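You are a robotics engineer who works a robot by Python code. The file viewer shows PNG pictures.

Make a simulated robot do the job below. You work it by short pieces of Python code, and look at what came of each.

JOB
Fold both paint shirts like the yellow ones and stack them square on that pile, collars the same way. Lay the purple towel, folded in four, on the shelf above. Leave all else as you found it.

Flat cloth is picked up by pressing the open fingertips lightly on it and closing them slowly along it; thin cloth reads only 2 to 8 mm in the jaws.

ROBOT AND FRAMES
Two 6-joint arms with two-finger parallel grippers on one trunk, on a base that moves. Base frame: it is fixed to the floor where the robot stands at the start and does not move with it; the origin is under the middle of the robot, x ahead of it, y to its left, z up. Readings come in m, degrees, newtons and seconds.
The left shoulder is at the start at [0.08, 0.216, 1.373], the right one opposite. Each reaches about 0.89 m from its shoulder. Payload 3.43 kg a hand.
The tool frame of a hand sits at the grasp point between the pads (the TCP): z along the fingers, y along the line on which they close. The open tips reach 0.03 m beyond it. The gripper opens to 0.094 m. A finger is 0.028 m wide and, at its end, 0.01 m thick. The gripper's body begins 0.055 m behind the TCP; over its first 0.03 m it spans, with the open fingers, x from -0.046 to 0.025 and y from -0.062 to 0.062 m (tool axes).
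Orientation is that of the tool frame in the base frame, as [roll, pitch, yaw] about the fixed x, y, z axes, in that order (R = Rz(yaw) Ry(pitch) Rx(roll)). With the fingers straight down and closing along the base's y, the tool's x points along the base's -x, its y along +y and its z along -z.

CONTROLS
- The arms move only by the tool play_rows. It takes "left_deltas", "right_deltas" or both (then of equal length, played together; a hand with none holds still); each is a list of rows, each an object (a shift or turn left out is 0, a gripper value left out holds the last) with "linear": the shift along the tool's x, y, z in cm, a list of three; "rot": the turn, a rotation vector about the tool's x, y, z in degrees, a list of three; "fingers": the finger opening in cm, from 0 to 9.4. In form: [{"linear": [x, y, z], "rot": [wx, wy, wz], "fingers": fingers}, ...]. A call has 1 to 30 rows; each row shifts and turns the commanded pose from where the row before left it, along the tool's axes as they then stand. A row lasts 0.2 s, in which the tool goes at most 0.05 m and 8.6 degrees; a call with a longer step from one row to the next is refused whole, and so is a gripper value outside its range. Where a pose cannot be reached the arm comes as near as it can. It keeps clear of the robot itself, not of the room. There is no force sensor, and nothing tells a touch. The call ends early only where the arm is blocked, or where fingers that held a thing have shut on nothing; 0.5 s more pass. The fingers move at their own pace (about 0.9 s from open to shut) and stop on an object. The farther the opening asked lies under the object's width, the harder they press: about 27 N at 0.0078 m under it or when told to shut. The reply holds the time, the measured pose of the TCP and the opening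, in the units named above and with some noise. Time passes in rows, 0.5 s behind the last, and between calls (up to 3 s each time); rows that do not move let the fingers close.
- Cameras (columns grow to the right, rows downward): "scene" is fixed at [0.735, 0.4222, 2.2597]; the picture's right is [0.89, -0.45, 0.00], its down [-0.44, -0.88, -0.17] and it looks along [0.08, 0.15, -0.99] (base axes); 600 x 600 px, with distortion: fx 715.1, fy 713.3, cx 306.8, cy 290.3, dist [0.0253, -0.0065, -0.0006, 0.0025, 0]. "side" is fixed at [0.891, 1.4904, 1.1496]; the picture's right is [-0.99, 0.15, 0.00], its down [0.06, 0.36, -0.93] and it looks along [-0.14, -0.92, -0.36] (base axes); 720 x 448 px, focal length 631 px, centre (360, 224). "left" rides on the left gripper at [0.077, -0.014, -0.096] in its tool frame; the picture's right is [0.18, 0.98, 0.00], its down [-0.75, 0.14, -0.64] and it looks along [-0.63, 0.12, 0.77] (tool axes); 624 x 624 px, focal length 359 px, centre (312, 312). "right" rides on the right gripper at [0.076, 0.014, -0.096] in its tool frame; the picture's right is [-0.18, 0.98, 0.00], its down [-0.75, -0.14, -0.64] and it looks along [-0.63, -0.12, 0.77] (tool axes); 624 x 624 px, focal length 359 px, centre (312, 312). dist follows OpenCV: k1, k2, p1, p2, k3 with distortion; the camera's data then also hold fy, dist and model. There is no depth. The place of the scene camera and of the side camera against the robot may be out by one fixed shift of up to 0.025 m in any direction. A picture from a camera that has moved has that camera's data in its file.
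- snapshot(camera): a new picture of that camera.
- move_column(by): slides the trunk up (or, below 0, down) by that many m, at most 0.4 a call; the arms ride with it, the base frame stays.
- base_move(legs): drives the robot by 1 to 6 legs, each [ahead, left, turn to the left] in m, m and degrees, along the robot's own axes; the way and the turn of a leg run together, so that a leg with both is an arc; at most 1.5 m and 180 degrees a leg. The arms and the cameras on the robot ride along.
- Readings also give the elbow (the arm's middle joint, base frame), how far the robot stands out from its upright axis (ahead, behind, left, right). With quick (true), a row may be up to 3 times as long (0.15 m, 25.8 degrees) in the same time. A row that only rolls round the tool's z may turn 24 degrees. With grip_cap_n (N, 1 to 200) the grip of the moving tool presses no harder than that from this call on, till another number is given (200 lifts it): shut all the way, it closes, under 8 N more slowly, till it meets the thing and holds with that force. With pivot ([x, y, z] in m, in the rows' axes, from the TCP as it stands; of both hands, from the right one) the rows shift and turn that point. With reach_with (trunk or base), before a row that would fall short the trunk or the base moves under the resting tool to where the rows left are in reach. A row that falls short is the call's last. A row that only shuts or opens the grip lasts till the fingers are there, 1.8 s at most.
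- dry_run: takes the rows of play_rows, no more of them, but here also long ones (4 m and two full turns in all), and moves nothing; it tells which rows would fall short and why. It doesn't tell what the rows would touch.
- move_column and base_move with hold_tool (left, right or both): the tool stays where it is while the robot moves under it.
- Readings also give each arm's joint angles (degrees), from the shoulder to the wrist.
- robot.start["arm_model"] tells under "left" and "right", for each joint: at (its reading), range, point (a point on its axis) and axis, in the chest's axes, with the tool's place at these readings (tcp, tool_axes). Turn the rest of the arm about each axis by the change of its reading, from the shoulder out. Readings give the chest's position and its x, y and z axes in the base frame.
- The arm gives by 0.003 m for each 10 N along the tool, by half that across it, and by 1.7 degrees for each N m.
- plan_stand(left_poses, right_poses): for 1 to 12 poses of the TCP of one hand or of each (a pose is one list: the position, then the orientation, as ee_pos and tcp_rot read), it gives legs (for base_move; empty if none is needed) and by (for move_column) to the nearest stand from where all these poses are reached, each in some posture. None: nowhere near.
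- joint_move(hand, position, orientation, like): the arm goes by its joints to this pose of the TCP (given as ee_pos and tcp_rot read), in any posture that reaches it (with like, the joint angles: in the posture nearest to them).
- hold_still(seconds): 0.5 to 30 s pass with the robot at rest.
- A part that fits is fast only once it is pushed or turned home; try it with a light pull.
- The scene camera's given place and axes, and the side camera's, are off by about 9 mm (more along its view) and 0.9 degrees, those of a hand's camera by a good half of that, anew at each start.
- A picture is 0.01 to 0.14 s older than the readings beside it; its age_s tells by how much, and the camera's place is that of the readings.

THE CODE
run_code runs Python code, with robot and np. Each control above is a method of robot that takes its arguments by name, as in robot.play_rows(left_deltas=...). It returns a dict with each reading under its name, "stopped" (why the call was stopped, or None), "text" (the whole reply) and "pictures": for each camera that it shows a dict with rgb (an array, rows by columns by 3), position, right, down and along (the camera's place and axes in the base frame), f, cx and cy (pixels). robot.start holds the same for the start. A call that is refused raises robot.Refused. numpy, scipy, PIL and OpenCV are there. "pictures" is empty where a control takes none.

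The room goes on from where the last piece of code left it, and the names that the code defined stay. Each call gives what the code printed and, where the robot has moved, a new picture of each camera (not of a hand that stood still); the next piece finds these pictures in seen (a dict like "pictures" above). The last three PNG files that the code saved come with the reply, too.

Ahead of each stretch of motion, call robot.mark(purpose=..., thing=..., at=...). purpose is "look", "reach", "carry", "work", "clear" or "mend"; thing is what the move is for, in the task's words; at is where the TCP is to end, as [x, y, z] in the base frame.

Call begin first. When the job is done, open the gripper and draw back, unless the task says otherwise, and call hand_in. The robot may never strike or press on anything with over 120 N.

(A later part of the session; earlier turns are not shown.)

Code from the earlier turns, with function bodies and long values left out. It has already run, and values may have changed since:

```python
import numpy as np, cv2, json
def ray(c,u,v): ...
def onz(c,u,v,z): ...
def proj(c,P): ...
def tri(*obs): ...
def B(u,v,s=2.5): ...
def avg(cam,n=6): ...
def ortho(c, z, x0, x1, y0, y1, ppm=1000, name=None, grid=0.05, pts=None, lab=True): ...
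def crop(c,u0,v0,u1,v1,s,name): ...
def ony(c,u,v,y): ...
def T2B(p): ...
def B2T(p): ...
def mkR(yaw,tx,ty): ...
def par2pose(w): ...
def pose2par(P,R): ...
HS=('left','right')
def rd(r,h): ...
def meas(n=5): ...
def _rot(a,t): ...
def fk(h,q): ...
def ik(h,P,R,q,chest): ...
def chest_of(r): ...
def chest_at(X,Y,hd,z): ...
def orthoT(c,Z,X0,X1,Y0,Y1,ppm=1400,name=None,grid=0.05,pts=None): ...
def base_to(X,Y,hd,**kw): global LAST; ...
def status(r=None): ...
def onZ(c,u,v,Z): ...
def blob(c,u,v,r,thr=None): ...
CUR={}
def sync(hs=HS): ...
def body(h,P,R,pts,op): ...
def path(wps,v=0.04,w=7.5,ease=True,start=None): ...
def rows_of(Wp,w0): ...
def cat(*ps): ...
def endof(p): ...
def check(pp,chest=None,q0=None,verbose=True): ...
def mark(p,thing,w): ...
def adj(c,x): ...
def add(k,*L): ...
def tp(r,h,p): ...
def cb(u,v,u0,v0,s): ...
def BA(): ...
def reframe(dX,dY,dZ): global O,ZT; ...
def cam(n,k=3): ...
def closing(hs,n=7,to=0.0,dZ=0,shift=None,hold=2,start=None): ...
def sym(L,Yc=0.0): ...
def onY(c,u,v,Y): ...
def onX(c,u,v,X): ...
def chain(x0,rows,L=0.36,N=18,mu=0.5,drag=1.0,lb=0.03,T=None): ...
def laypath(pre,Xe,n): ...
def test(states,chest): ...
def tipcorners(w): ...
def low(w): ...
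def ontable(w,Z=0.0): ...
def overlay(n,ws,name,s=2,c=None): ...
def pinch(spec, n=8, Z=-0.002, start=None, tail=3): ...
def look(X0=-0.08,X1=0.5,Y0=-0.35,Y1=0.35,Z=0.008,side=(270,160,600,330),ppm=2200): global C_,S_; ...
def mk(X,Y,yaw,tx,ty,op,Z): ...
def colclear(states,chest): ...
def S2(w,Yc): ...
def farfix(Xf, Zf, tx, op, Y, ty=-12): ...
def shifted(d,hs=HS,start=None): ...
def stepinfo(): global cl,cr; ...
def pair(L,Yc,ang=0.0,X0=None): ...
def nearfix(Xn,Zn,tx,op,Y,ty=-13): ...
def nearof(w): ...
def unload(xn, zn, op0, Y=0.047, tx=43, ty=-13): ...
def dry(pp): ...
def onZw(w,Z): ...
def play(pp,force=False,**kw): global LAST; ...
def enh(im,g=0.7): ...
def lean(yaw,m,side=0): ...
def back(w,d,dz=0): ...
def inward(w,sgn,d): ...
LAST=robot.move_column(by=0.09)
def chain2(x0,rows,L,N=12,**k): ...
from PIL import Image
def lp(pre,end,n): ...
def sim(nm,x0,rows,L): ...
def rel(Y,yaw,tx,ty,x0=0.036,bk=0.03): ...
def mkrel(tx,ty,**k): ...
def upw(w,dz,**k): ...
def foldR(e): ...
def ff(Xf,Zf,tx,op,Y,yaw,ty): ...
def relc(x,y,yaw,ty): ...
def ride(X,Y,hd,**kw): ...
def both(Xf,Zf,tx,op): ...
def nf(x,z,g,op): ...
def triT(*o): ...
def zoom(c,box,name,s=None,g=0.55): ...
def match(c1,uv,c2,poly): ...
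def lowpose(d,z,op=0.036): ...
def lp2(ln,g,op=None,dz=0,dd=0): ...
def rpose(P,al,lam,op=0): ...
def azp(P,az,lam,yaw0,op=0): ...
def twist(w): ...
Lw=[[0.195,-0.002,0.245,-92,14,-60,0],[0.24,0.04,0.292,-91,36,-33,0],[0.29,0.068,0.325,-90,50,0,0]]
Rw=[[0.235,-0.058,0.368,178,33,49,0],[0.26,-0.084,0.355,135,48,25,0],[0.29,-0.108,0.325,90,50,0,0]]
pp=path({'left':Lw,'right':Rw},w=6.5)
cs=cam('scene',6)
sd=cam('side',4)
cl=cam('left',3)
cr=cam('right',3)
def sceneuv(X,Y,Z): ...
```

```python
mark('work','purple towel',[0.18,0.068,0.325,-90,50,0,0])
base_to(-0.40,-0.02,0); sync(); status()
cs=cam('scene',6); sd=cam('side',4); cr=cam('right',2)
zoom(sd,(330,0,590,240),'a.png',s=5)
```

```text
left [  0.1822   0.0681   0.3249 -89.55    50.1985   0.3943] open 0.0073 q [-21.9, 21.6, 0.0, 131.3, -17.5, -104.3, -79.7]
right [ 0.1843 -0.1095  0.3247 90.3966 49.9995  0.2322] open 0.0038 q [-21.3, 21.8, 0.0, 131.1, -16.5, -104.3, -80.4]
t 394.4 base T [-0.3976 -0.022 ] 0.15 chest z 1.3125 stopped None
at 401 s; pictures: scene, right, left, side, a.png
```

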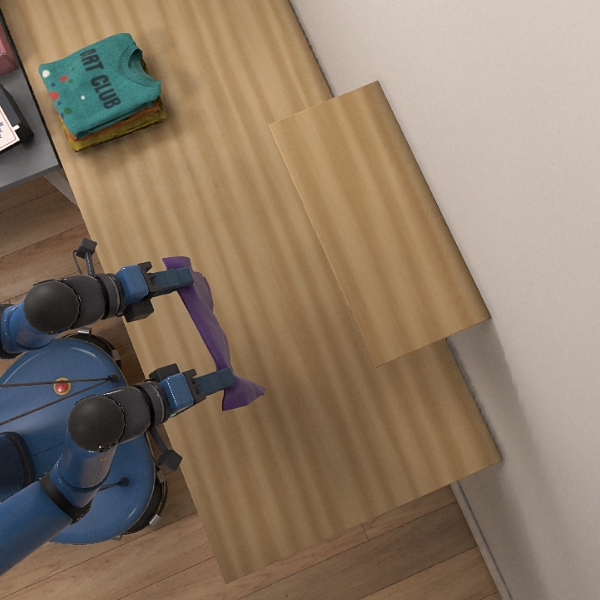

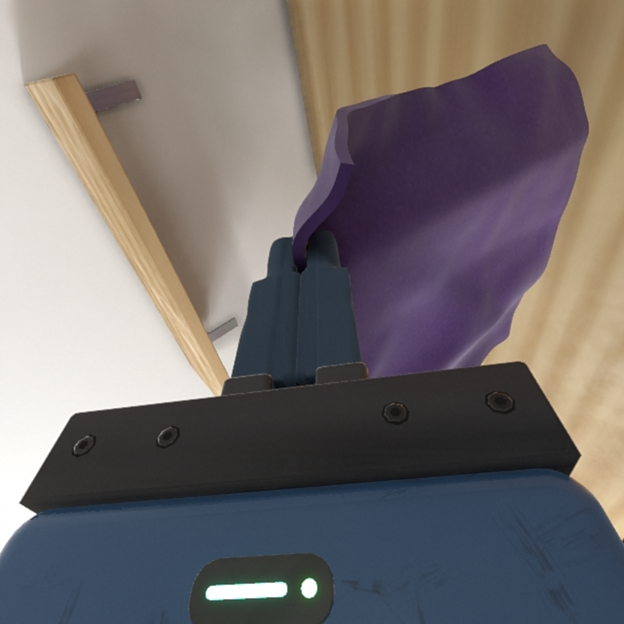

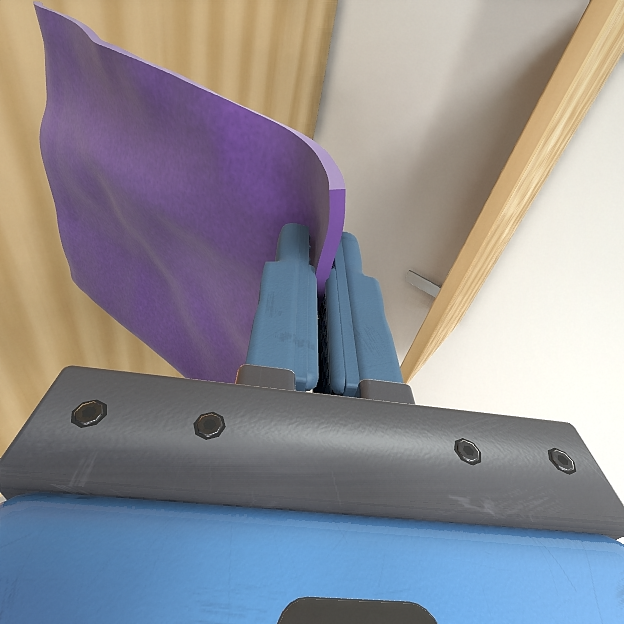

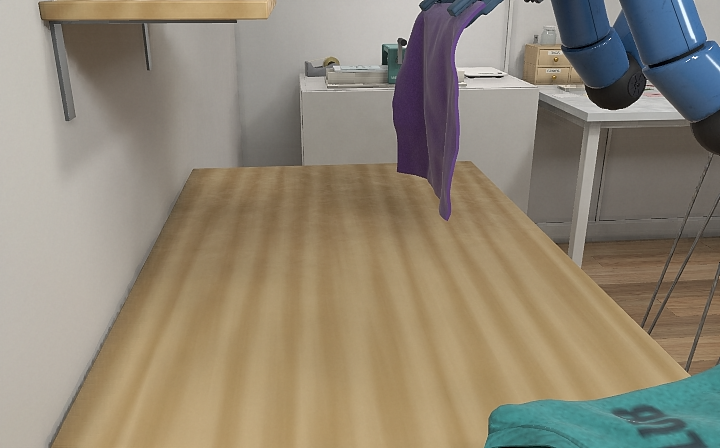

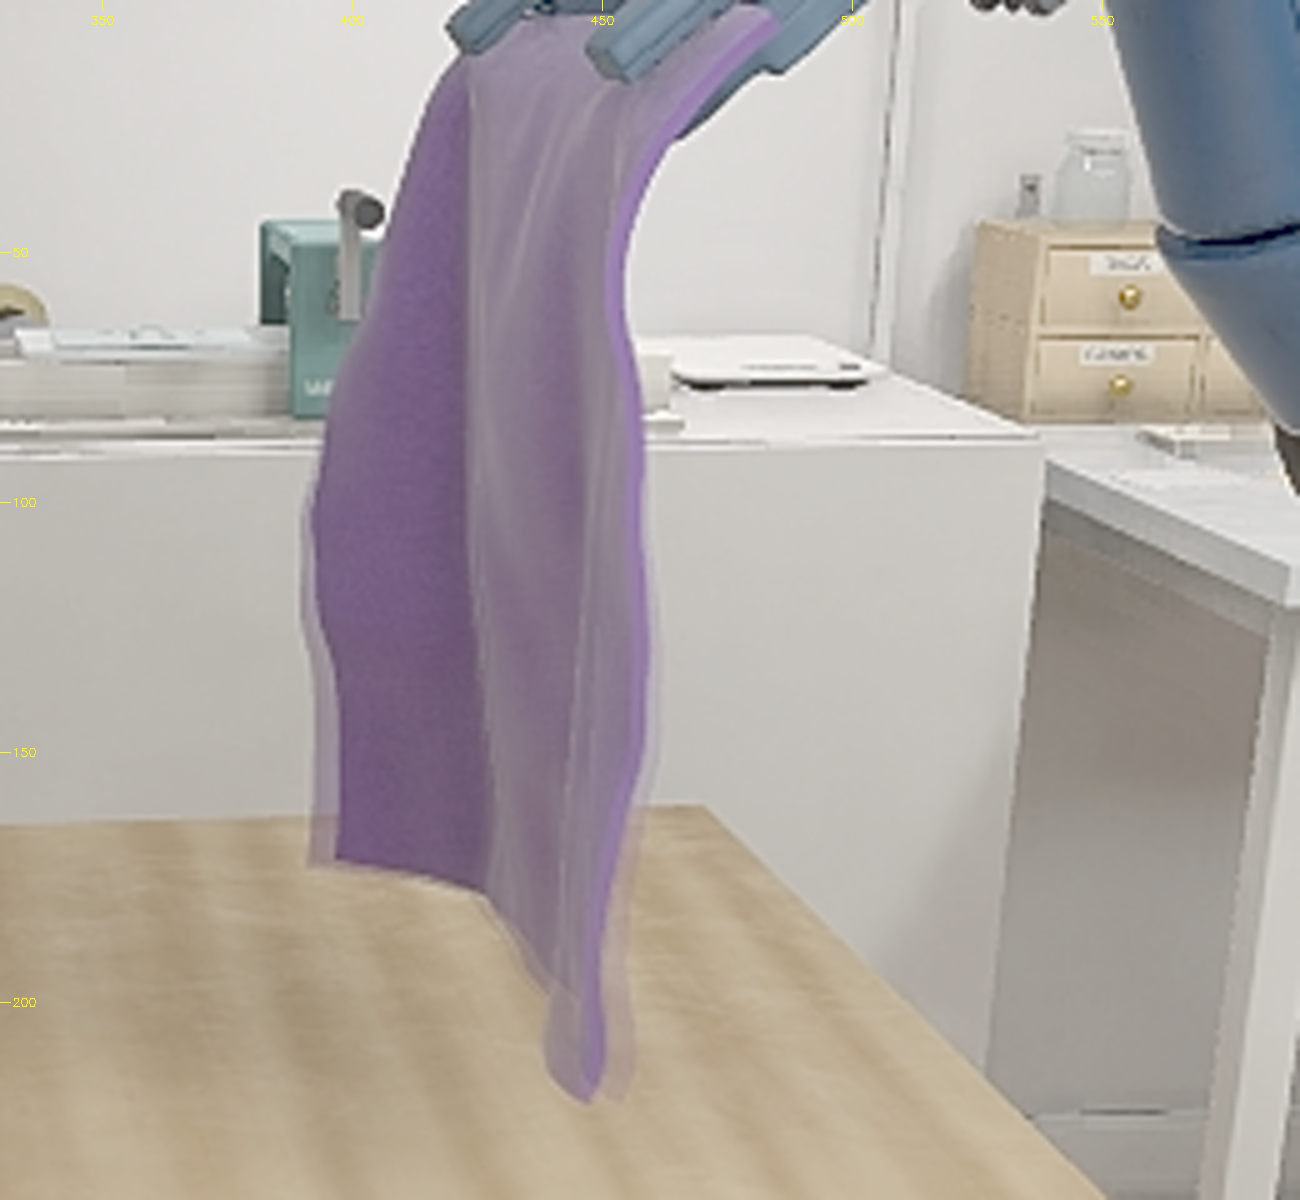

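```python
W=[(0.205,0.285,45),(0.19,0.248,42),(0.15,0.220,39),(0.10,0.180,34),(0.052,0.130,27)]
Lw=[[x,0.068,z,-90,t,0,0] for x,z,t in W]; Rw=[[x-0.005,-0.1085,z+0.008,90,t,0,0] for x,z,t in W]
pp=path({'left':Lw,'right':Rw},v=0.026); check(pp)
print(pp['left'][:,[0,2,4]].round(3).tolist())
rows=[w[[0,2]]+np.array([0.008,0]) for w in pp['left']]
import matplotlib; matplotlib.use('Agg')
```

```text
rows 12 ikerr {'left': (np.float64(0.0001), 11), 'right': (np.float64(0.0002), 0)} clear {}
   left qmin [ -26.   -2.    0.  123.  -16. -104.  -80.] qmax [ -20.   22.    0.  132.  -12. -101.  -70.] maxstep 4.0
   right qmin [ -26.   -2.    0.  124.  -16. -106.  -80.] qmax [ -20.   23.    0.  133.  -12. -102.  -70.] maxstep 3.0
[[0.193, 0.315, 48.631], [0.204, 0.293, 45.893], [0.202, 0.271, 43.763], [0.19, 0.248, 42.039], [0.172, 0.234, 40.54], [0.151, 0.22, 39.046], [0.131, 0.206, 37.295], [0.112, 0.19, 35.365], [0.094, 0.174, 33.248], [0.077, 0.157, 30.908], [0.06, 0.139, 28.352], [0.052, 0.13, 27.0]]
Traceback (most recent call last):
  File "code151", line 6, in <module>
    import matplotlib; matplotlib.use('Agg')
    ^^^^^^^^^^^^^^^^^
ModuleNotFoundError: No module named 'matplotlib'
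at 401 s; pictures: none, as the robot has not moved
```

```python
rows=[w[[0,2]]+np.array([0.008,0]) for w in pp['left']]
im=np.full((800,1500,3),255,np.uint8)
for j,(dr,mu) in enumerate(((0.5,0.4),(2,0.8))):
    o=chain((0.19,0.325),rows,L=0.246,N=14,drag=dr,mu=mu,lb=0.03)
    for f in o[::2]:
        cv2.polylines(im,[np.c_[50+750*j+f[:,0]*2000,750-f[:,1]*2000].astype(np.int32)],False,(0,0,0),1)
    print(o[-1].round(3).tolist())
Image.fromarray(im).save('m.png')
```

```text
[[0.06, 0.13], [0.061, 0.112], [0.062, 0.095], [0.063, 0.077], [0.063, 0.06], [0.065, 0.042], [0.07, 0.025], [0.08, 0.011], [0.095, 0.002], [0.113, 0.0], [0.13, 0.0], [0.148, 0.0], [0.165, 0.0], [0.183, 0.0], [0.2, 0.0]]
[[0.06, 0.13], [0.061, 0.112], [0.062, 0.095], [0.063, 0.077], [0.065, 0.06], [0.069, 0.043], [0.075, 0.026], [0.086, 0.012], [0.101, 0.003], [0.118, 0.0], [0.136, 0.0], [0.153, 0.0], [0.171, 0.0], [0.188, 0.0], [0.206, 0.0]]
at 401 s; pictures: m.png
```

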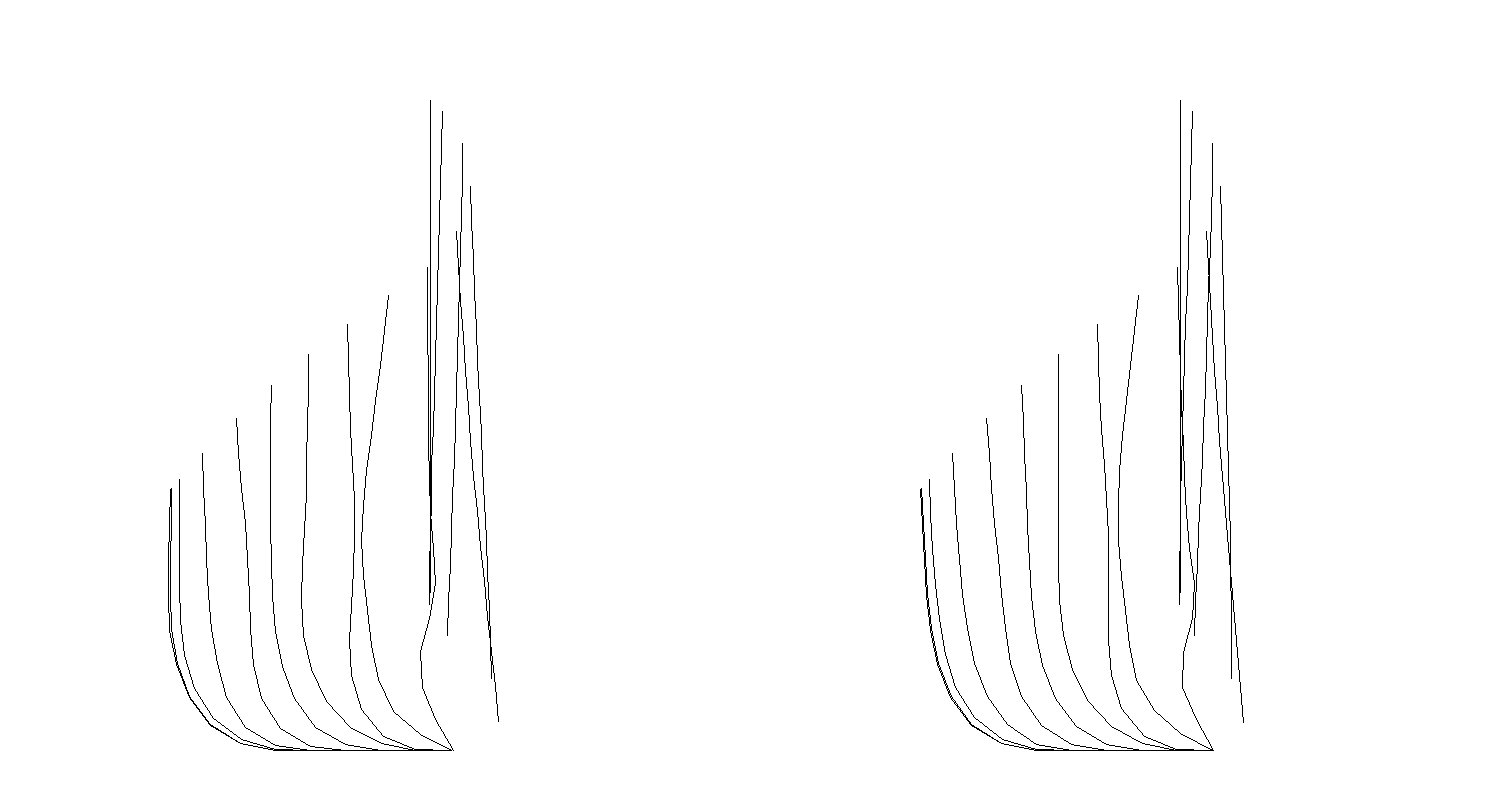

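```python
W=[(0.215,0.292,46),(0.222,0.266,44),(0.195,0.250,42),(0.155,0.236,40),(0.105,0.192,35),(0.052,0.130,27)]
Lw=[[x,0.068,z,-90,t,0,0] for x,z,t in W]; Rw=[[x-0.005,-0.1085,z+0.008,90,t,0,0] for x,z,t in W]
pp=path({'left':Lw,'right':Rw},v=[0.02,0.015,0.02,0.024,0.03,0.03]); check(pp)
print(pp['left'][:,[0,2,4]].round(3).tolist())
rows=[w[[0,2]]+np.array([0.008,0]) for w in pp['left']]
im=np.full((800,1800,3),255,np.uint8)
for j,(dr,mu,L) in enumerate(((0.5,0.4,0.246),(2,0.8,0.25),(1,0.8,0.242))):
    o=chain((0.19,0.325),rows,L=L,N=14,drag=dr,mu=mu,lb=0.03)
    for f in o[::2]:
        cv2.polylines(im,[np.c_[20+600*j+f[:,0]*2000,750-f[:,1]*2000].astype(np.int32)],False,(0,0,0),1)
    print(o[-1][-1].round(3).tolist())
Image.fromarray(im).save('m.png')
```

```text
rows 14 ikerr {'left': (np.float64(0.0), 13), 'right': (np.float64(0.0001), 0)} clear {}
   left qmin [ -26.   -2.    0.  119.  -16. -104.  -80.] qmax [-19.  23.   0. 132. -12. -98. -70.] maxstep 4.0
   right qmin [ -26.   -2.    0.  120.  -16. -106.  -80.] qmax [ -19.   24.    0.  133.  -12. -100.  -70.] maxstep 4.0
[[0.191, 0.318, 49.184], [0.206, 0.305, 47.381], [0.215, 0.291, 45.918], [0.22, 0.277, 44.841], [0.221, 0.264, 43.791], [0.205, 0.254, 42.556], [0.184, 0.246, 41.443], [0.162, 0.239, 40.415], [0.14, 0.226, 38.823], [0.118, 0.206, 36.577], [0.098, 0.185, 34.129], [0.079, 0.164, 31.472], [0.061, 0.142, 28.553], [0.052, 0.13, 27.0]]
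[0.198, 0.0]
[0.213, 0.0]
[0.184, 0.0]
at 401 s; pictures: m.png
```

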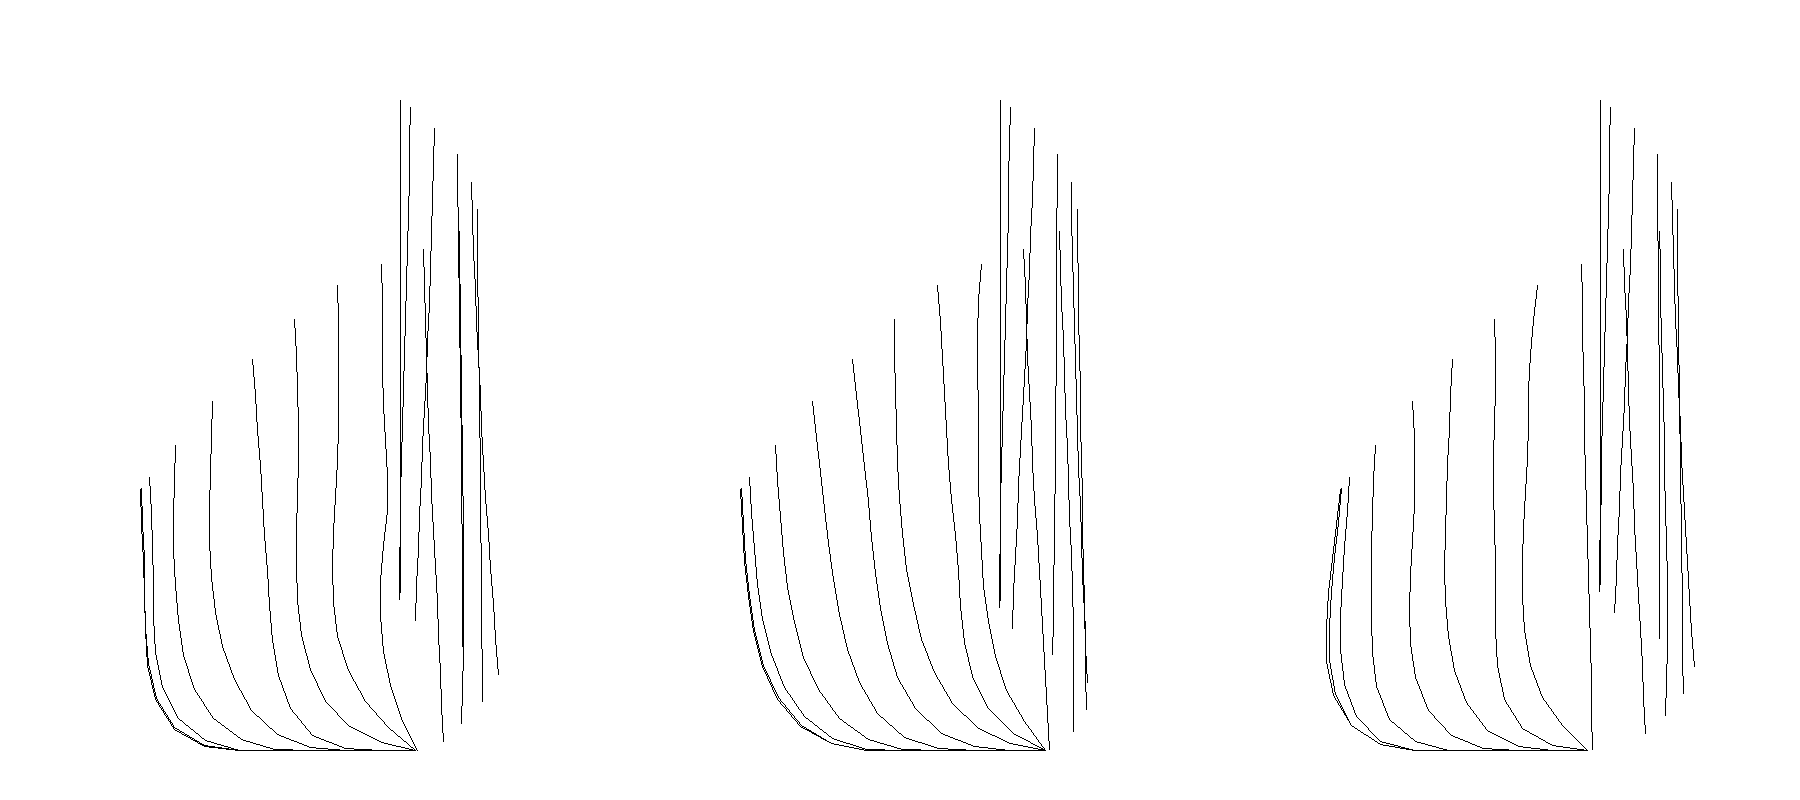

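```python
mark('work','purple towel',Lw[-1])
play(pp)
look(-0.03,0.3,-0.22,0.2,0.005,side=(380,100,620,290),ppm=3000)
cl=cam('left',3); cr=cam('right',3)
```

```text
rows 14 ikerr {'left': (np.float64(0.0), 13), 'right': (np.float64(0.0001), 0)} clear {}
   left qmin [ -26.   -2.    0.  119.  -16. -104.  -80.] qmax [-19.  23.   0. 132. -12. -98. -70.] maxstep 4.0
   right qmin [ -26.   -2.    0.  120.  -16. -106.  -80.] qmax [ -19.   24.    0.  133.  -12. -100.  -70.] maxstep 4.0
left at [  0.0526   0.0684   0.1291 -89.8259  27.1002  -0.0215] err mm [ 0.6  0.4 -0.9] [ 0.2  0.1 -0. ] open 0.0073
right at [ 0.0475 -0.1082  0.1379 90.026  26.9999  0.116 ] err mm [ 0.5  0.3 -0.1] [ 0.  -0.   0.1] open 0.0038
t 403.8 chest 1.3125
at 404 s; pictures: scene, right, left, side, top.png, a.png
```

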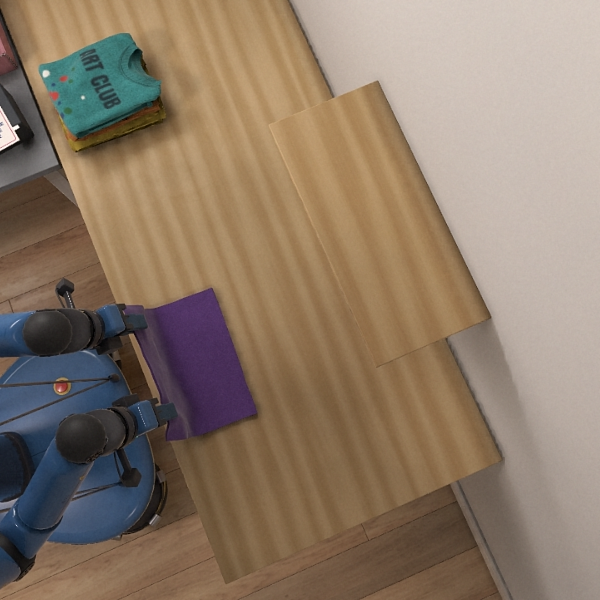

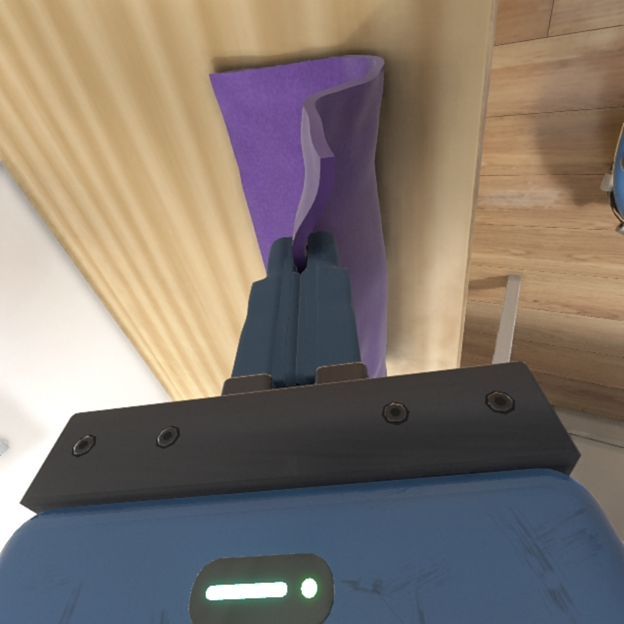

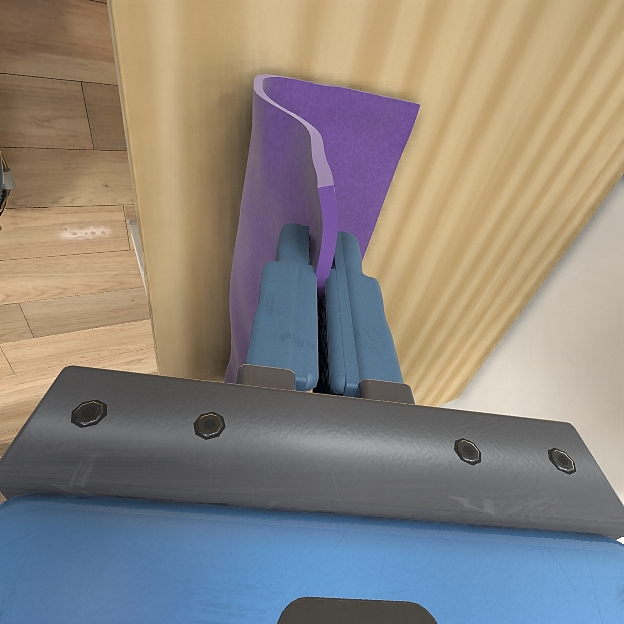

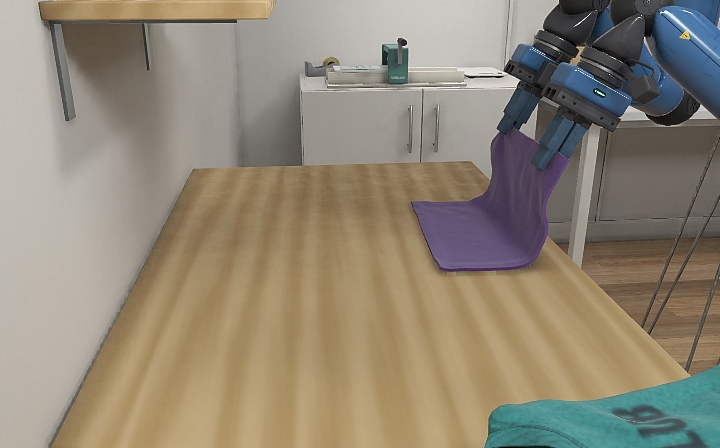

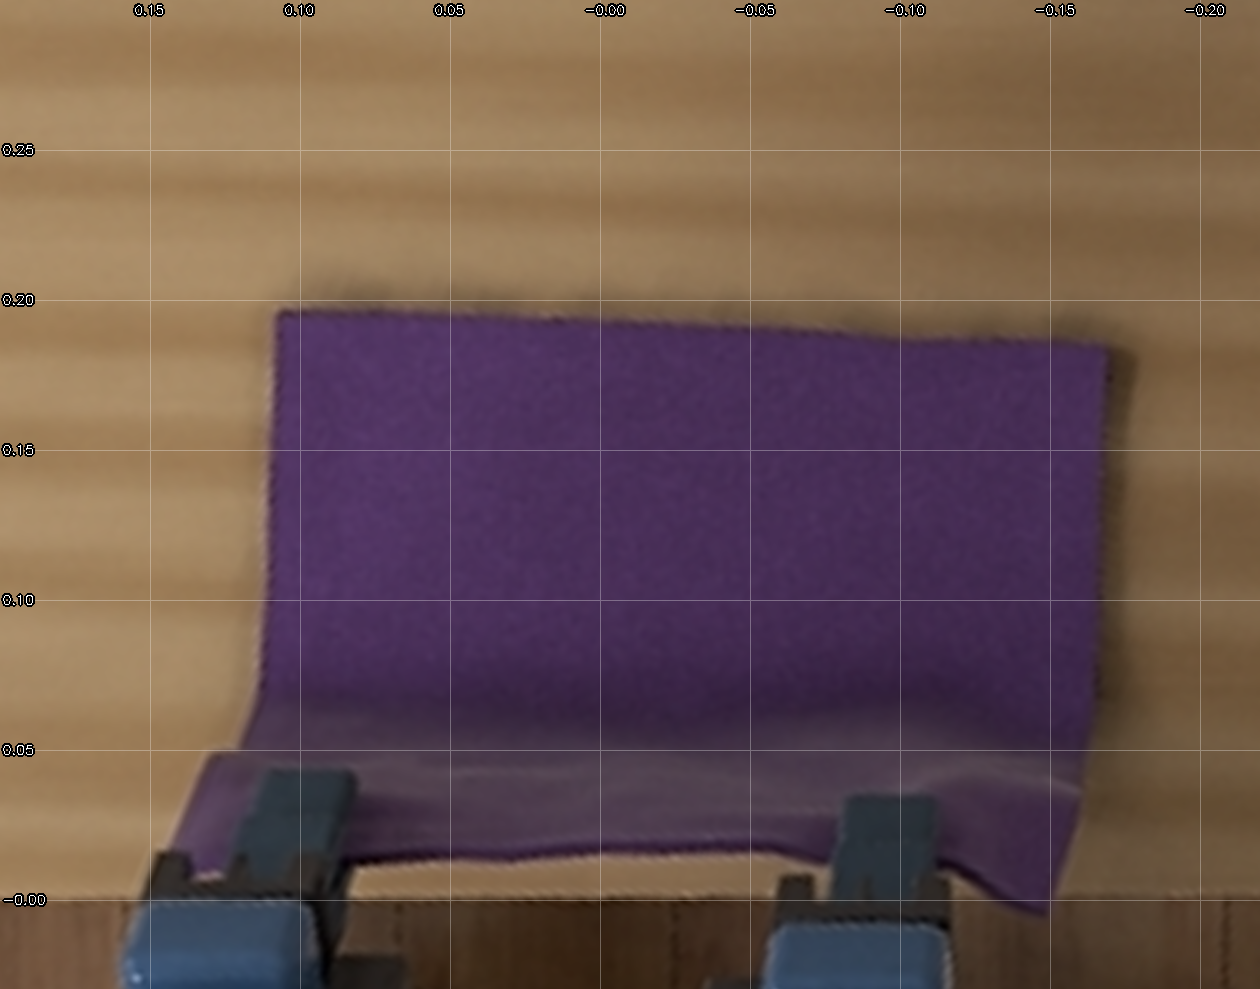

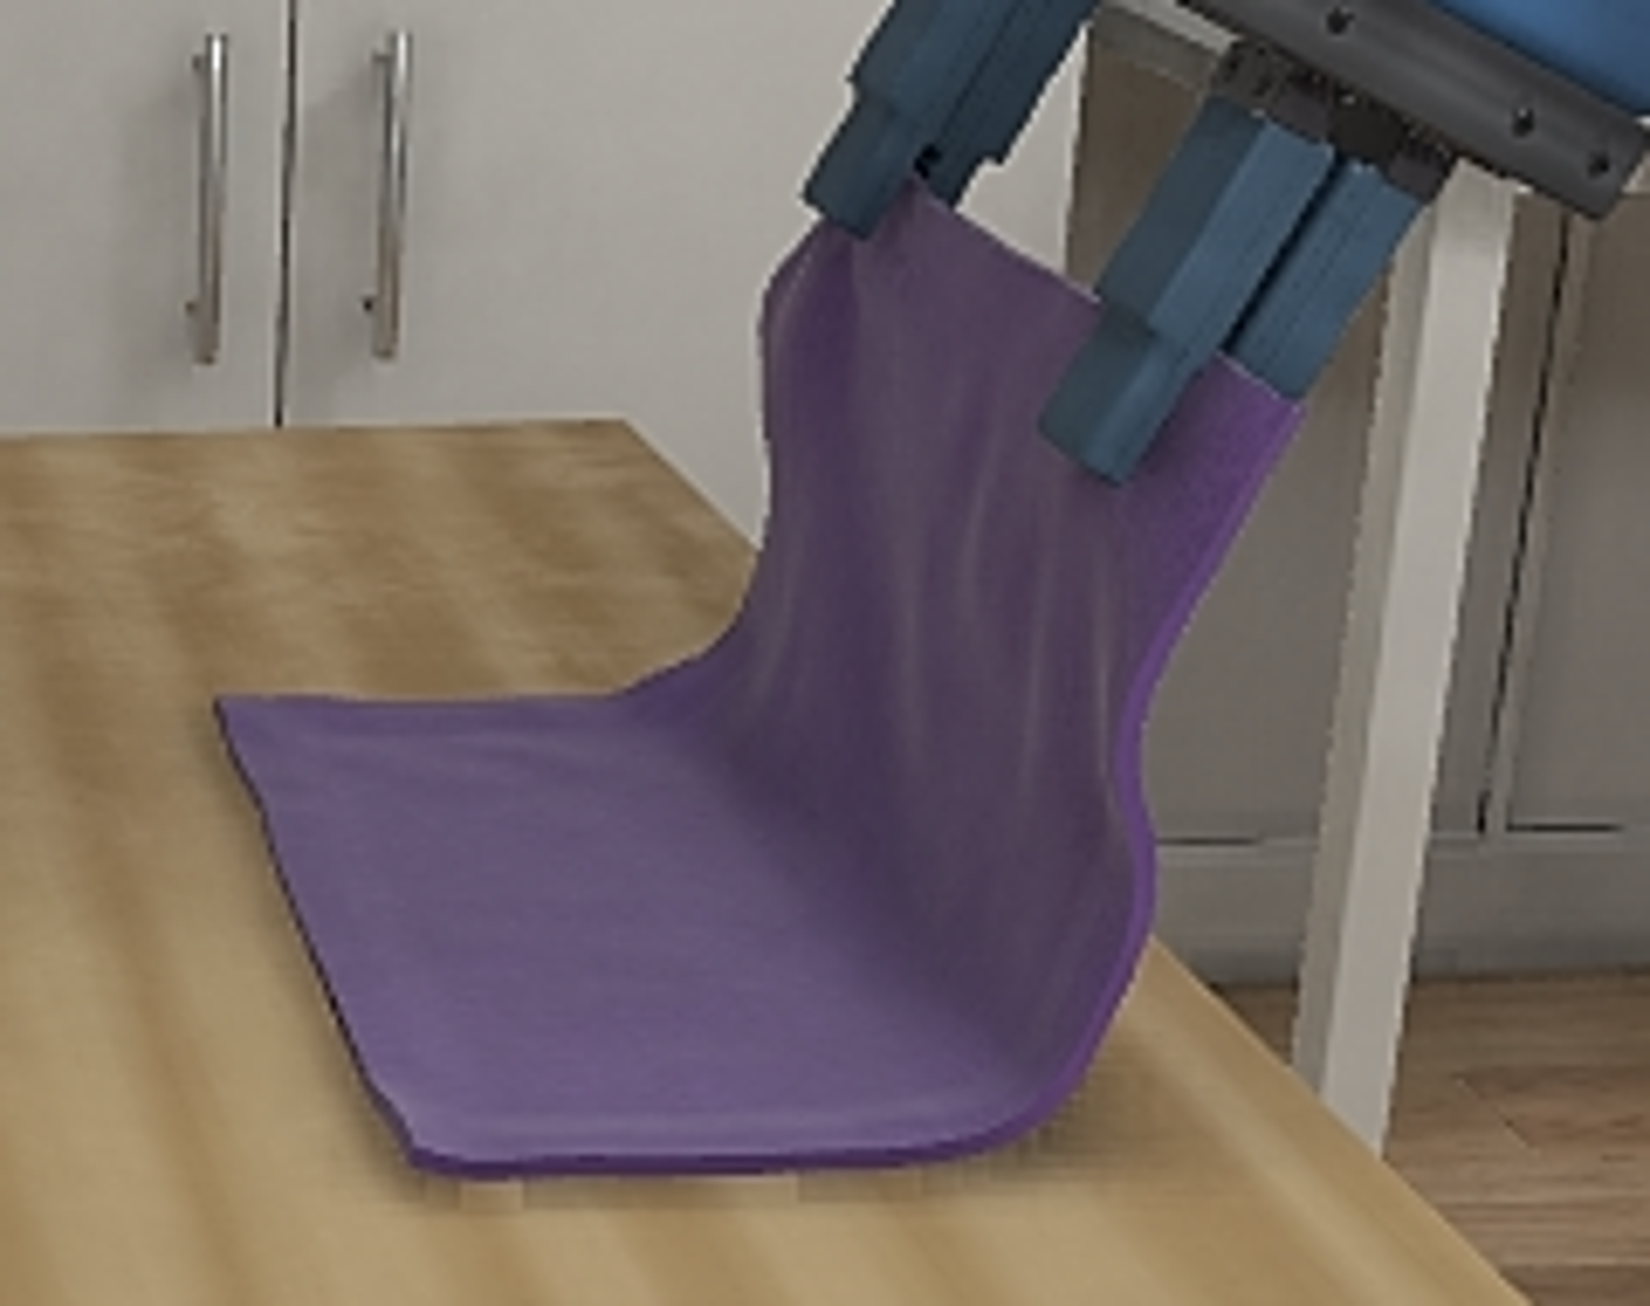

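```python
Lw=[[0.088,0.067,0.110,-90.8,19,0,0],[0.126,0.0655,0.072,-91.6,6,0,0],[0.152,0.0645,0.032,-92.4,-10,0,0]]
Rw=[[0.086,-0.110,0.118,89.2,19,0,0],[0.127,-0.1115,0.077,88.4,6,0,0],[0.155,-0.1125,0.034,87.6,-10,0,0]]
pp=path({'left':Lw,'right':Rw},v=0.022); check(pp)
for t in(-15,-20,-25):
    e=test([{'left':np.array([0.20,0.0645,0.03,-92,t,0,0.02]),'right':np.array([0.20,-0.1125,0.03,88,t,0,0.02])}],chest_of(LAST)); print(t,e[0],e[1],e[2]['left'].round())
```

```text
rows 8 ikerr {'left': (np.float64(0.0), 7), 'right': (np.float64(0.0), 7)} clear {}
   left qmin [ -25.   -0.    0.   73.  -11. -112.  -77.] qmax [ -14.   29.    0.  129.    3. -105.  -71.] maxstep 12.0
   right qmin [ -25.   -0.    0.   73.  -11. -112.  -73.] qmax [ -13.   29.    0.  130.    3. -107.  -70.] maxstep 12.0
-15 0.0 0.073 [ -13.   43.    0.   46.    3. -104.  -79.]
-20 0.0002 0.073 [ -12.   50.    0.   32.    4. -102.  -80.]
-25 0.0104 0.073 [-12.  64.   0.   2.   5. -91. -81.]
at 404 s; pictures: none, as the robot has not moved
```

```python
mark('work','purple towel',Lw[-1])
play(pp)
look(-0.03,0.3,-0.22,0.2,0.008,side=None,ppm=3000)
sd=cam('side',6); zoom(sd,(400,180,560,290),'a.png',s=10,g=0.7)
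cl=cam('left',3); cr=cam('right',3)
```

```text
rows 8 ikerr {'left': (np.float64(0.0), 7), 'right': (np.float64(0.0), 7)} clear {}
   left qmin [ -25.   -0.    0.   73.  -11. -112.  -77.] qmax [ -14.   29.    0.  129.    3. -105.  -71.] maxstep 12.0
   right qmin [ -25.   -0.    0.   73.  -11. -112.  -73.] qmax [ -13.   29.    0.  130.    3. -107.  -70.] maxstep 12.0
left at [  0.153    0.065    0.0321 -92.303  -10.1157  -0.1968] err mm [1.  0.5 0.1] [ 0.1 -0.1 -0.2] open 0.0073
right at [  0.1552  -0.112    0.0342  87.8139 -10.3077  -0.009 ] err mm [0.2 0.5 0.2] [ 0.2 -0.3 -0. ] open 0.0038
t 406.5 chest 1.3126
at 407 s; pictures: scene, right, left, side, top.png, a.png
```

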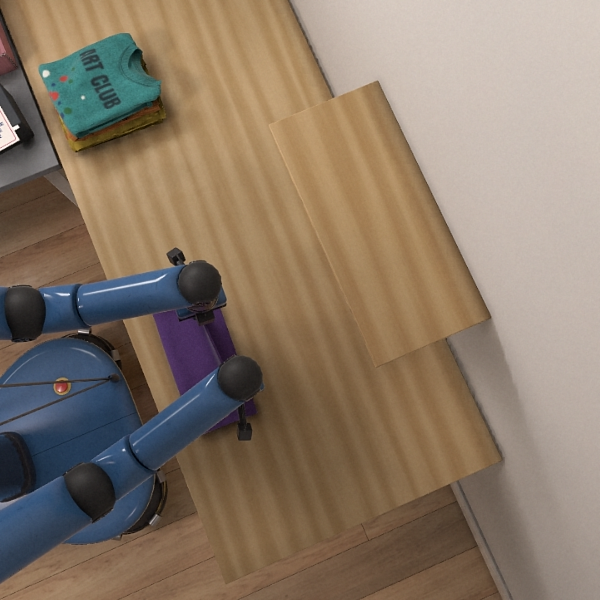

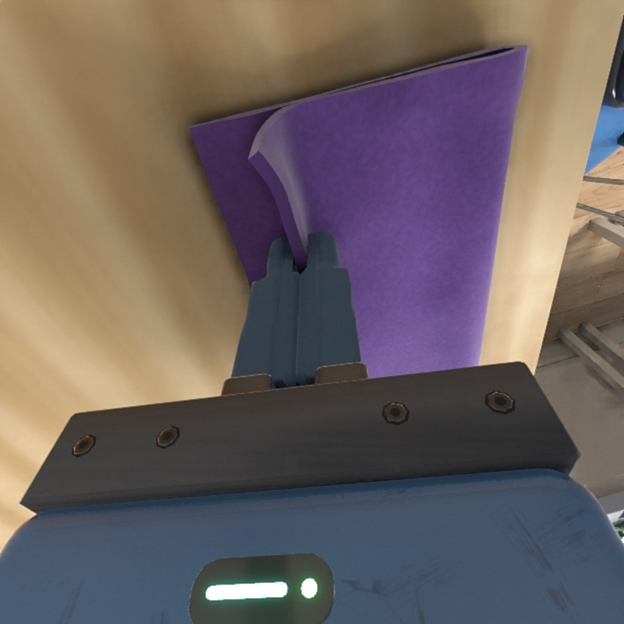

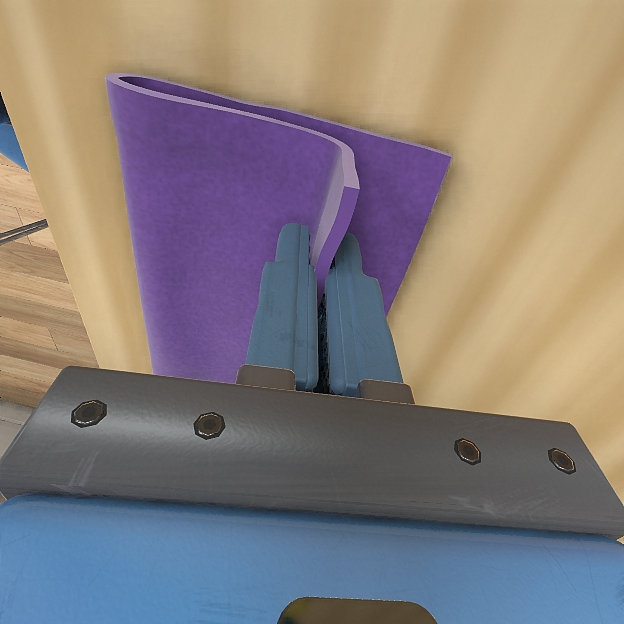

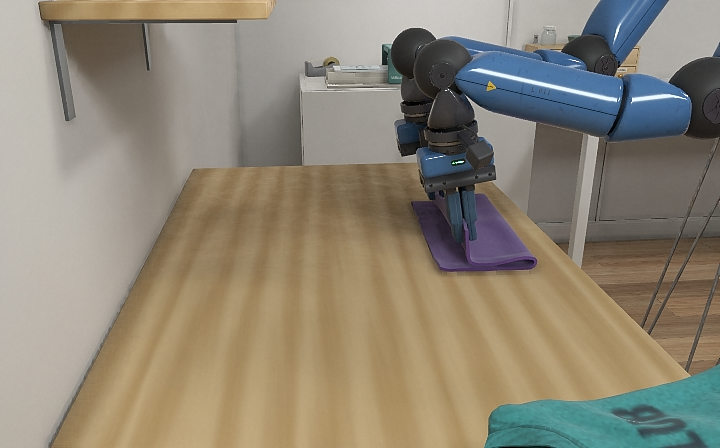

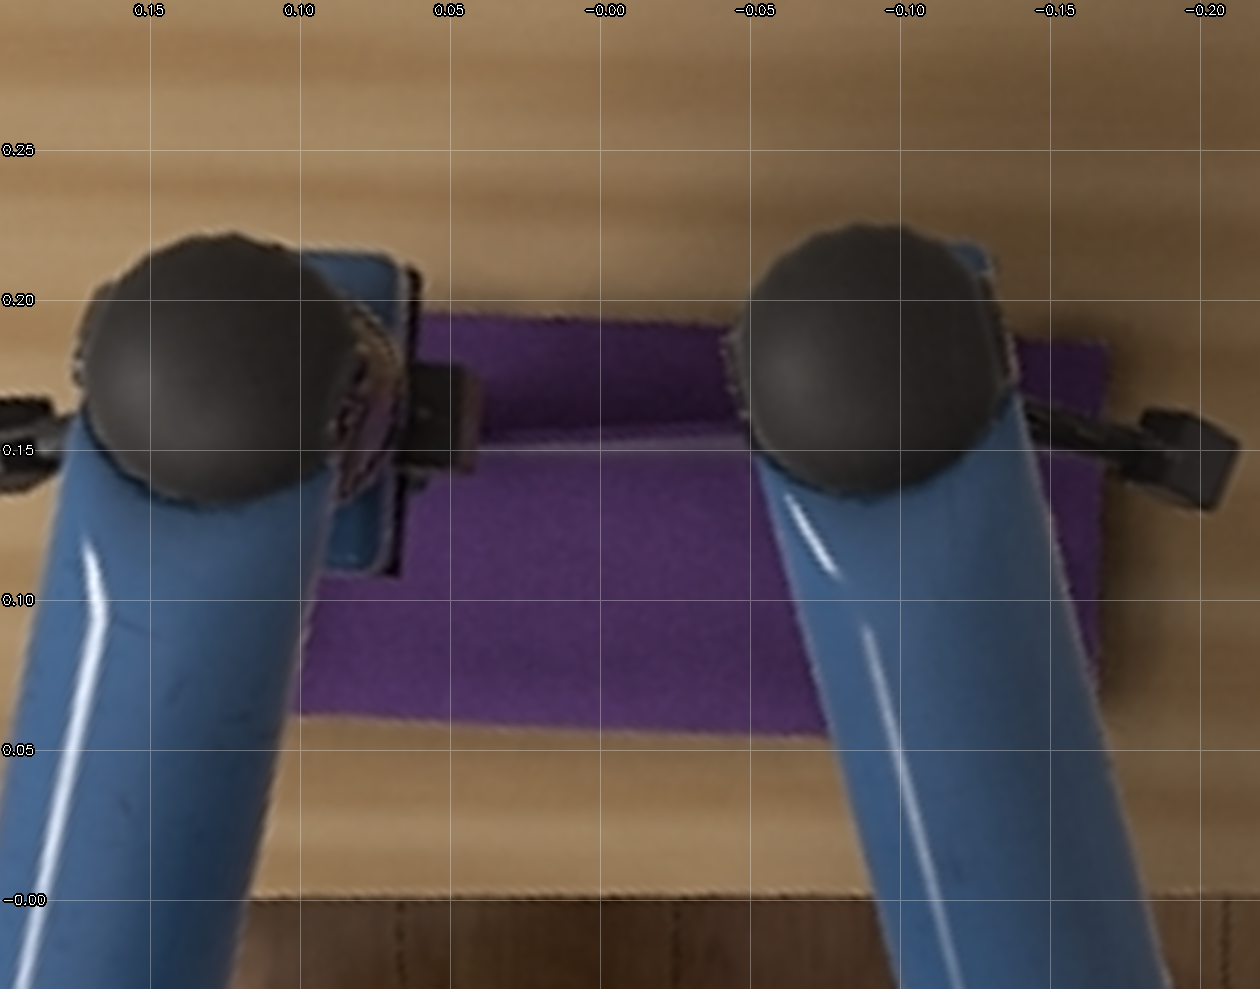

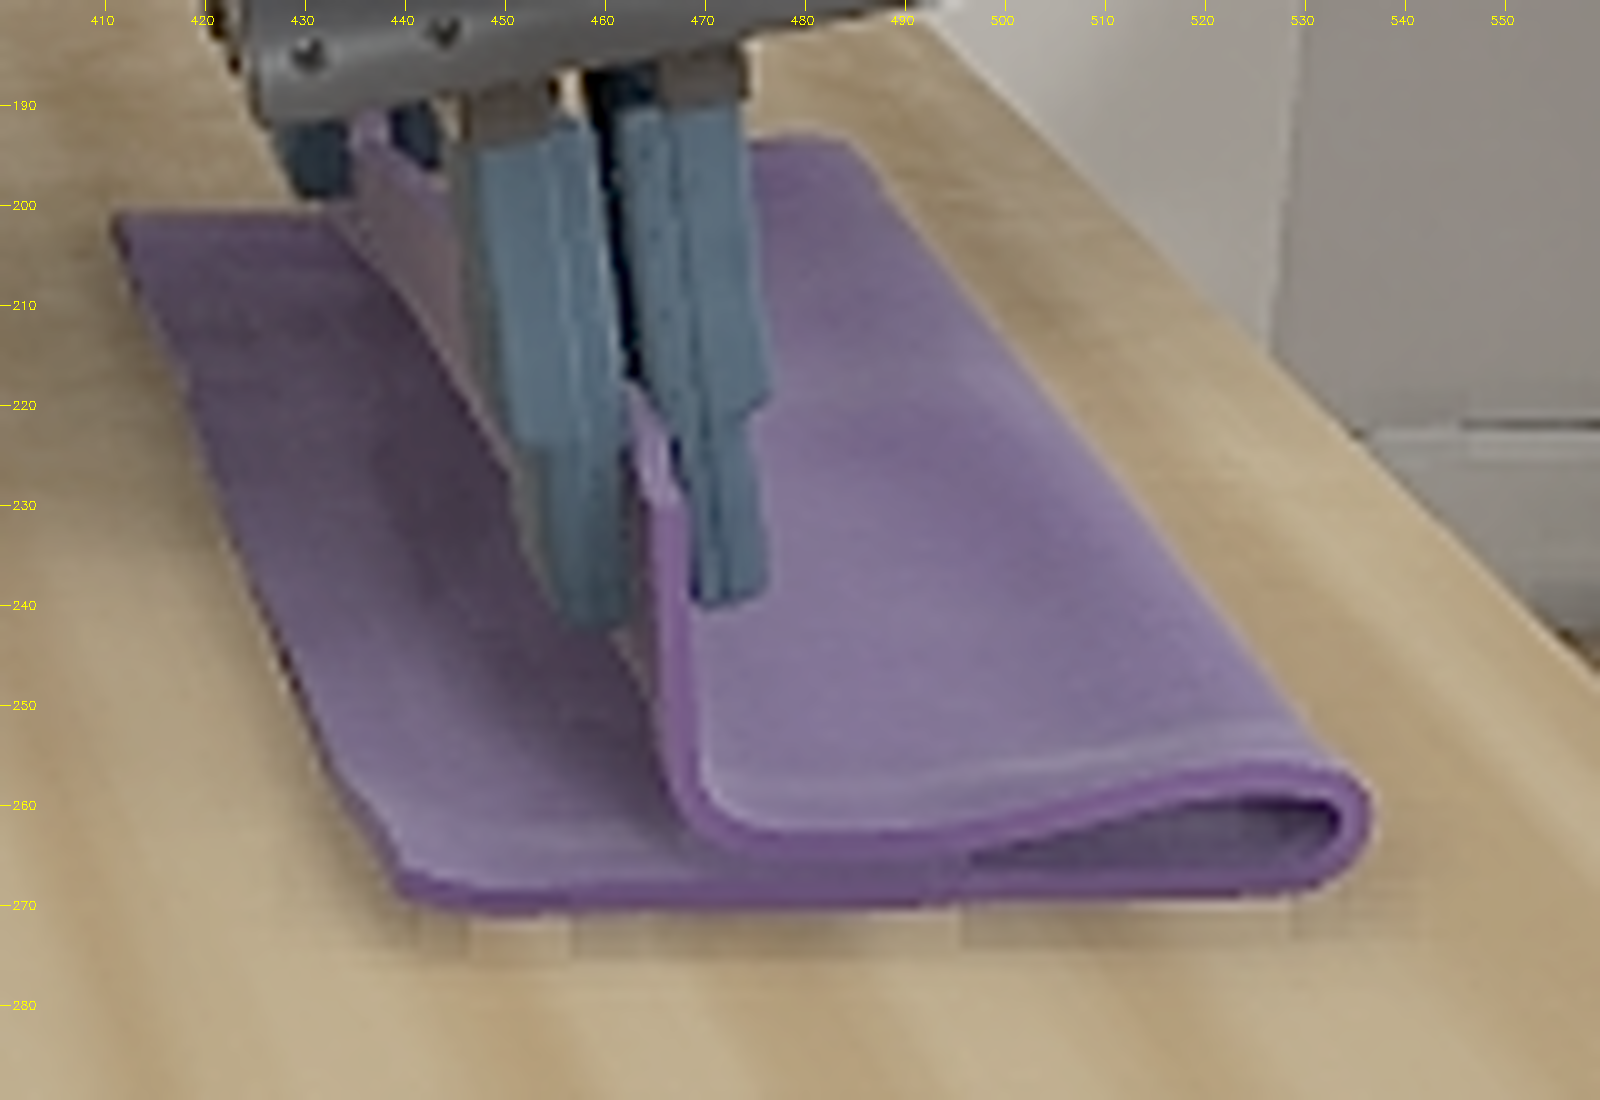

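```python
l=CUR['left'].copy(); r=CUR['right'].copy()
def rel(w):
    return [[w[0]+0.001,w[1],w[2]-0.002,w[3],w[4],0,0.018],[w[0]+0.010,w[1],w[2]-0.003,w[3],w[4],0,0.026],[w[0]+0.048,w[1]-0.002,0.030,w[3],-8,0,0.026]]
A={'left':np.array([rel(l)[0],rel(l)[0]]),'right':np.array([rel(r)[0],rel(r)[0]])}
A['left'][1,6]=A['right'][1,6]=0.024; A['left'][1,0]+=0.002; A['right'][1,0]+=0.002
Lw=rel(l)[1:]+[[0.205,0.075,0.07,-75,-2,-2,0.034],[0.17,0.10,0.085,-35,6,-5,0.046],[0.135,0.105,0.06,-2.5,6,-7,0.052]]
Rw=rel(r)[1:]+[[0.205,-0.135,0.07,88,-2,4,0.034],[0.15,-0.22,0.10,95,15,22,0.05],[0.085,-0.285,0.10,105,28,38,0.06]]
B=path({'left':Lw,'right':Rw},v=[0.01,0.018,0.035,0.045,0.045],w=8,start=endof(A))
pp=cat(A,B); check(pp)
mark('clear','purple towel',Lw[2])
play({h:pp[h][:8] for h in HS}) if False else None
print(pp['left'][:,[0,1,2,3,4,6]].round(3).tolist())
```

```text
rows 21 ikerr {'left': (np.float64(0.0002), 5), 'right': (np.float64(0.0002), 5)} clear {}
   left qmin [ -14.   15.    0.   59.    2. -111.  -79.] qmax [  -8.   37.    0.  100.    6. -104.    8.] maxstep 7.0
   right qmin [ -13.    2.    0.   59.    2. -111. -122.] qmax [  32.   37.    0.  111.   48. -102.  -73.] maxstep 7.0
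[[0.153, 0.064, 0.03, -92.4, -10.0, 0.018], [0.155, 0.064, 0.03, -92.4, -10.0, 0.024], [0.159, 0.064, 0.029, -92.4, -10.0, 0.025], [0.17, 0.064, 0.029, -92.4, -9.852, 0.026], [0.188, 0.063, 0.029, -92.4, -9.114, 0.026], [0.2, 0.063, 0.03, -92.4, -8.061, 0.026], [0.203, 0.065, 0.039, -89.318, -6.364, 0.028], [0.204, 0.07, 0.058, -82.008, -3.974, 0.031], [0.205, 0.075, 0.07, -74.689, -1.918, 0.034], [0.203, 0.08, 0.074, -68.541, -0.243, 0.036], [0.199, 0.084, 0.078, -62.337, 1.46, 0.038], [0.193, 0.089, 0.081, -56.091, 3.062, 0.04], [0.186, 0.093, 0.083, -49.816, 4.432, 0.042], [0.179, 0.097, 0.084, -43.526, 5.441, 0.044], [0.172, 0.099, 0.085, -37.235, 5.959, 0.045], [0.166, 0.101, 0.084, -30.949, 6.0, 0.047], [0.16, 0.102, 0.082, -24.65, 6.0, 0.048], [0.153, 0.104, 0.077, -18.338, 6.0, 0.049], [0.146, 0.104, 0.071, -12.012, 6.0, 0.051], [0.139, 0.105, 0.064, -5.674, 6.0, 0.052], [0.135, 0.105, 0.06, -2.5, 6.0, 0.052]]
at 407 s; pictures: none, as the robot has not moved
```

```python
mark('clear','purple towel',pp['left'][5])
play({h:pp[h][:6] for h in HS})
sd=cam('side',3); zoom(sd,(380,180,560,290),'b.png',s=6,g=0.7)
P=onY(sd,440,263,0.108); print(P)
```

```text
rows 6 ikerr {'left': (np.float64(0.0002), 5), 'right': (np.float64(0.0002), 5)} clear {}
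   left qmin [ -14.   29.    0.   59.    2. -111.  -79.] qmax [ -14.   37.    0.   72.    3. -104.  -77.] maxstep 5.0
   right qmin [ -13.   30.    0.   59.    2. -111.  -75.] qmax [ -12.   37.    0.   72.    2. -104.  -73.] maxstep 5.0
left at [  0.2008   0.0628   0.0304 -92.2715  -8.2054   0.0242] err mm [1.  0.3 0.4] [ 0.1 -0.1  0. ] open 0.0262
right at [ 0.2036 -0.1145  0.0306 87.822  -8.0093 -0.097 ] err mm [ 0.7 -0.1  0.6] [ 0.2  0.1 -0.1] open 0.0256
t 408.2 chest 1.3125
[0.1961 0.108  0.0133]
at 408 s; pictures: scene, right, left, side, b.png
```

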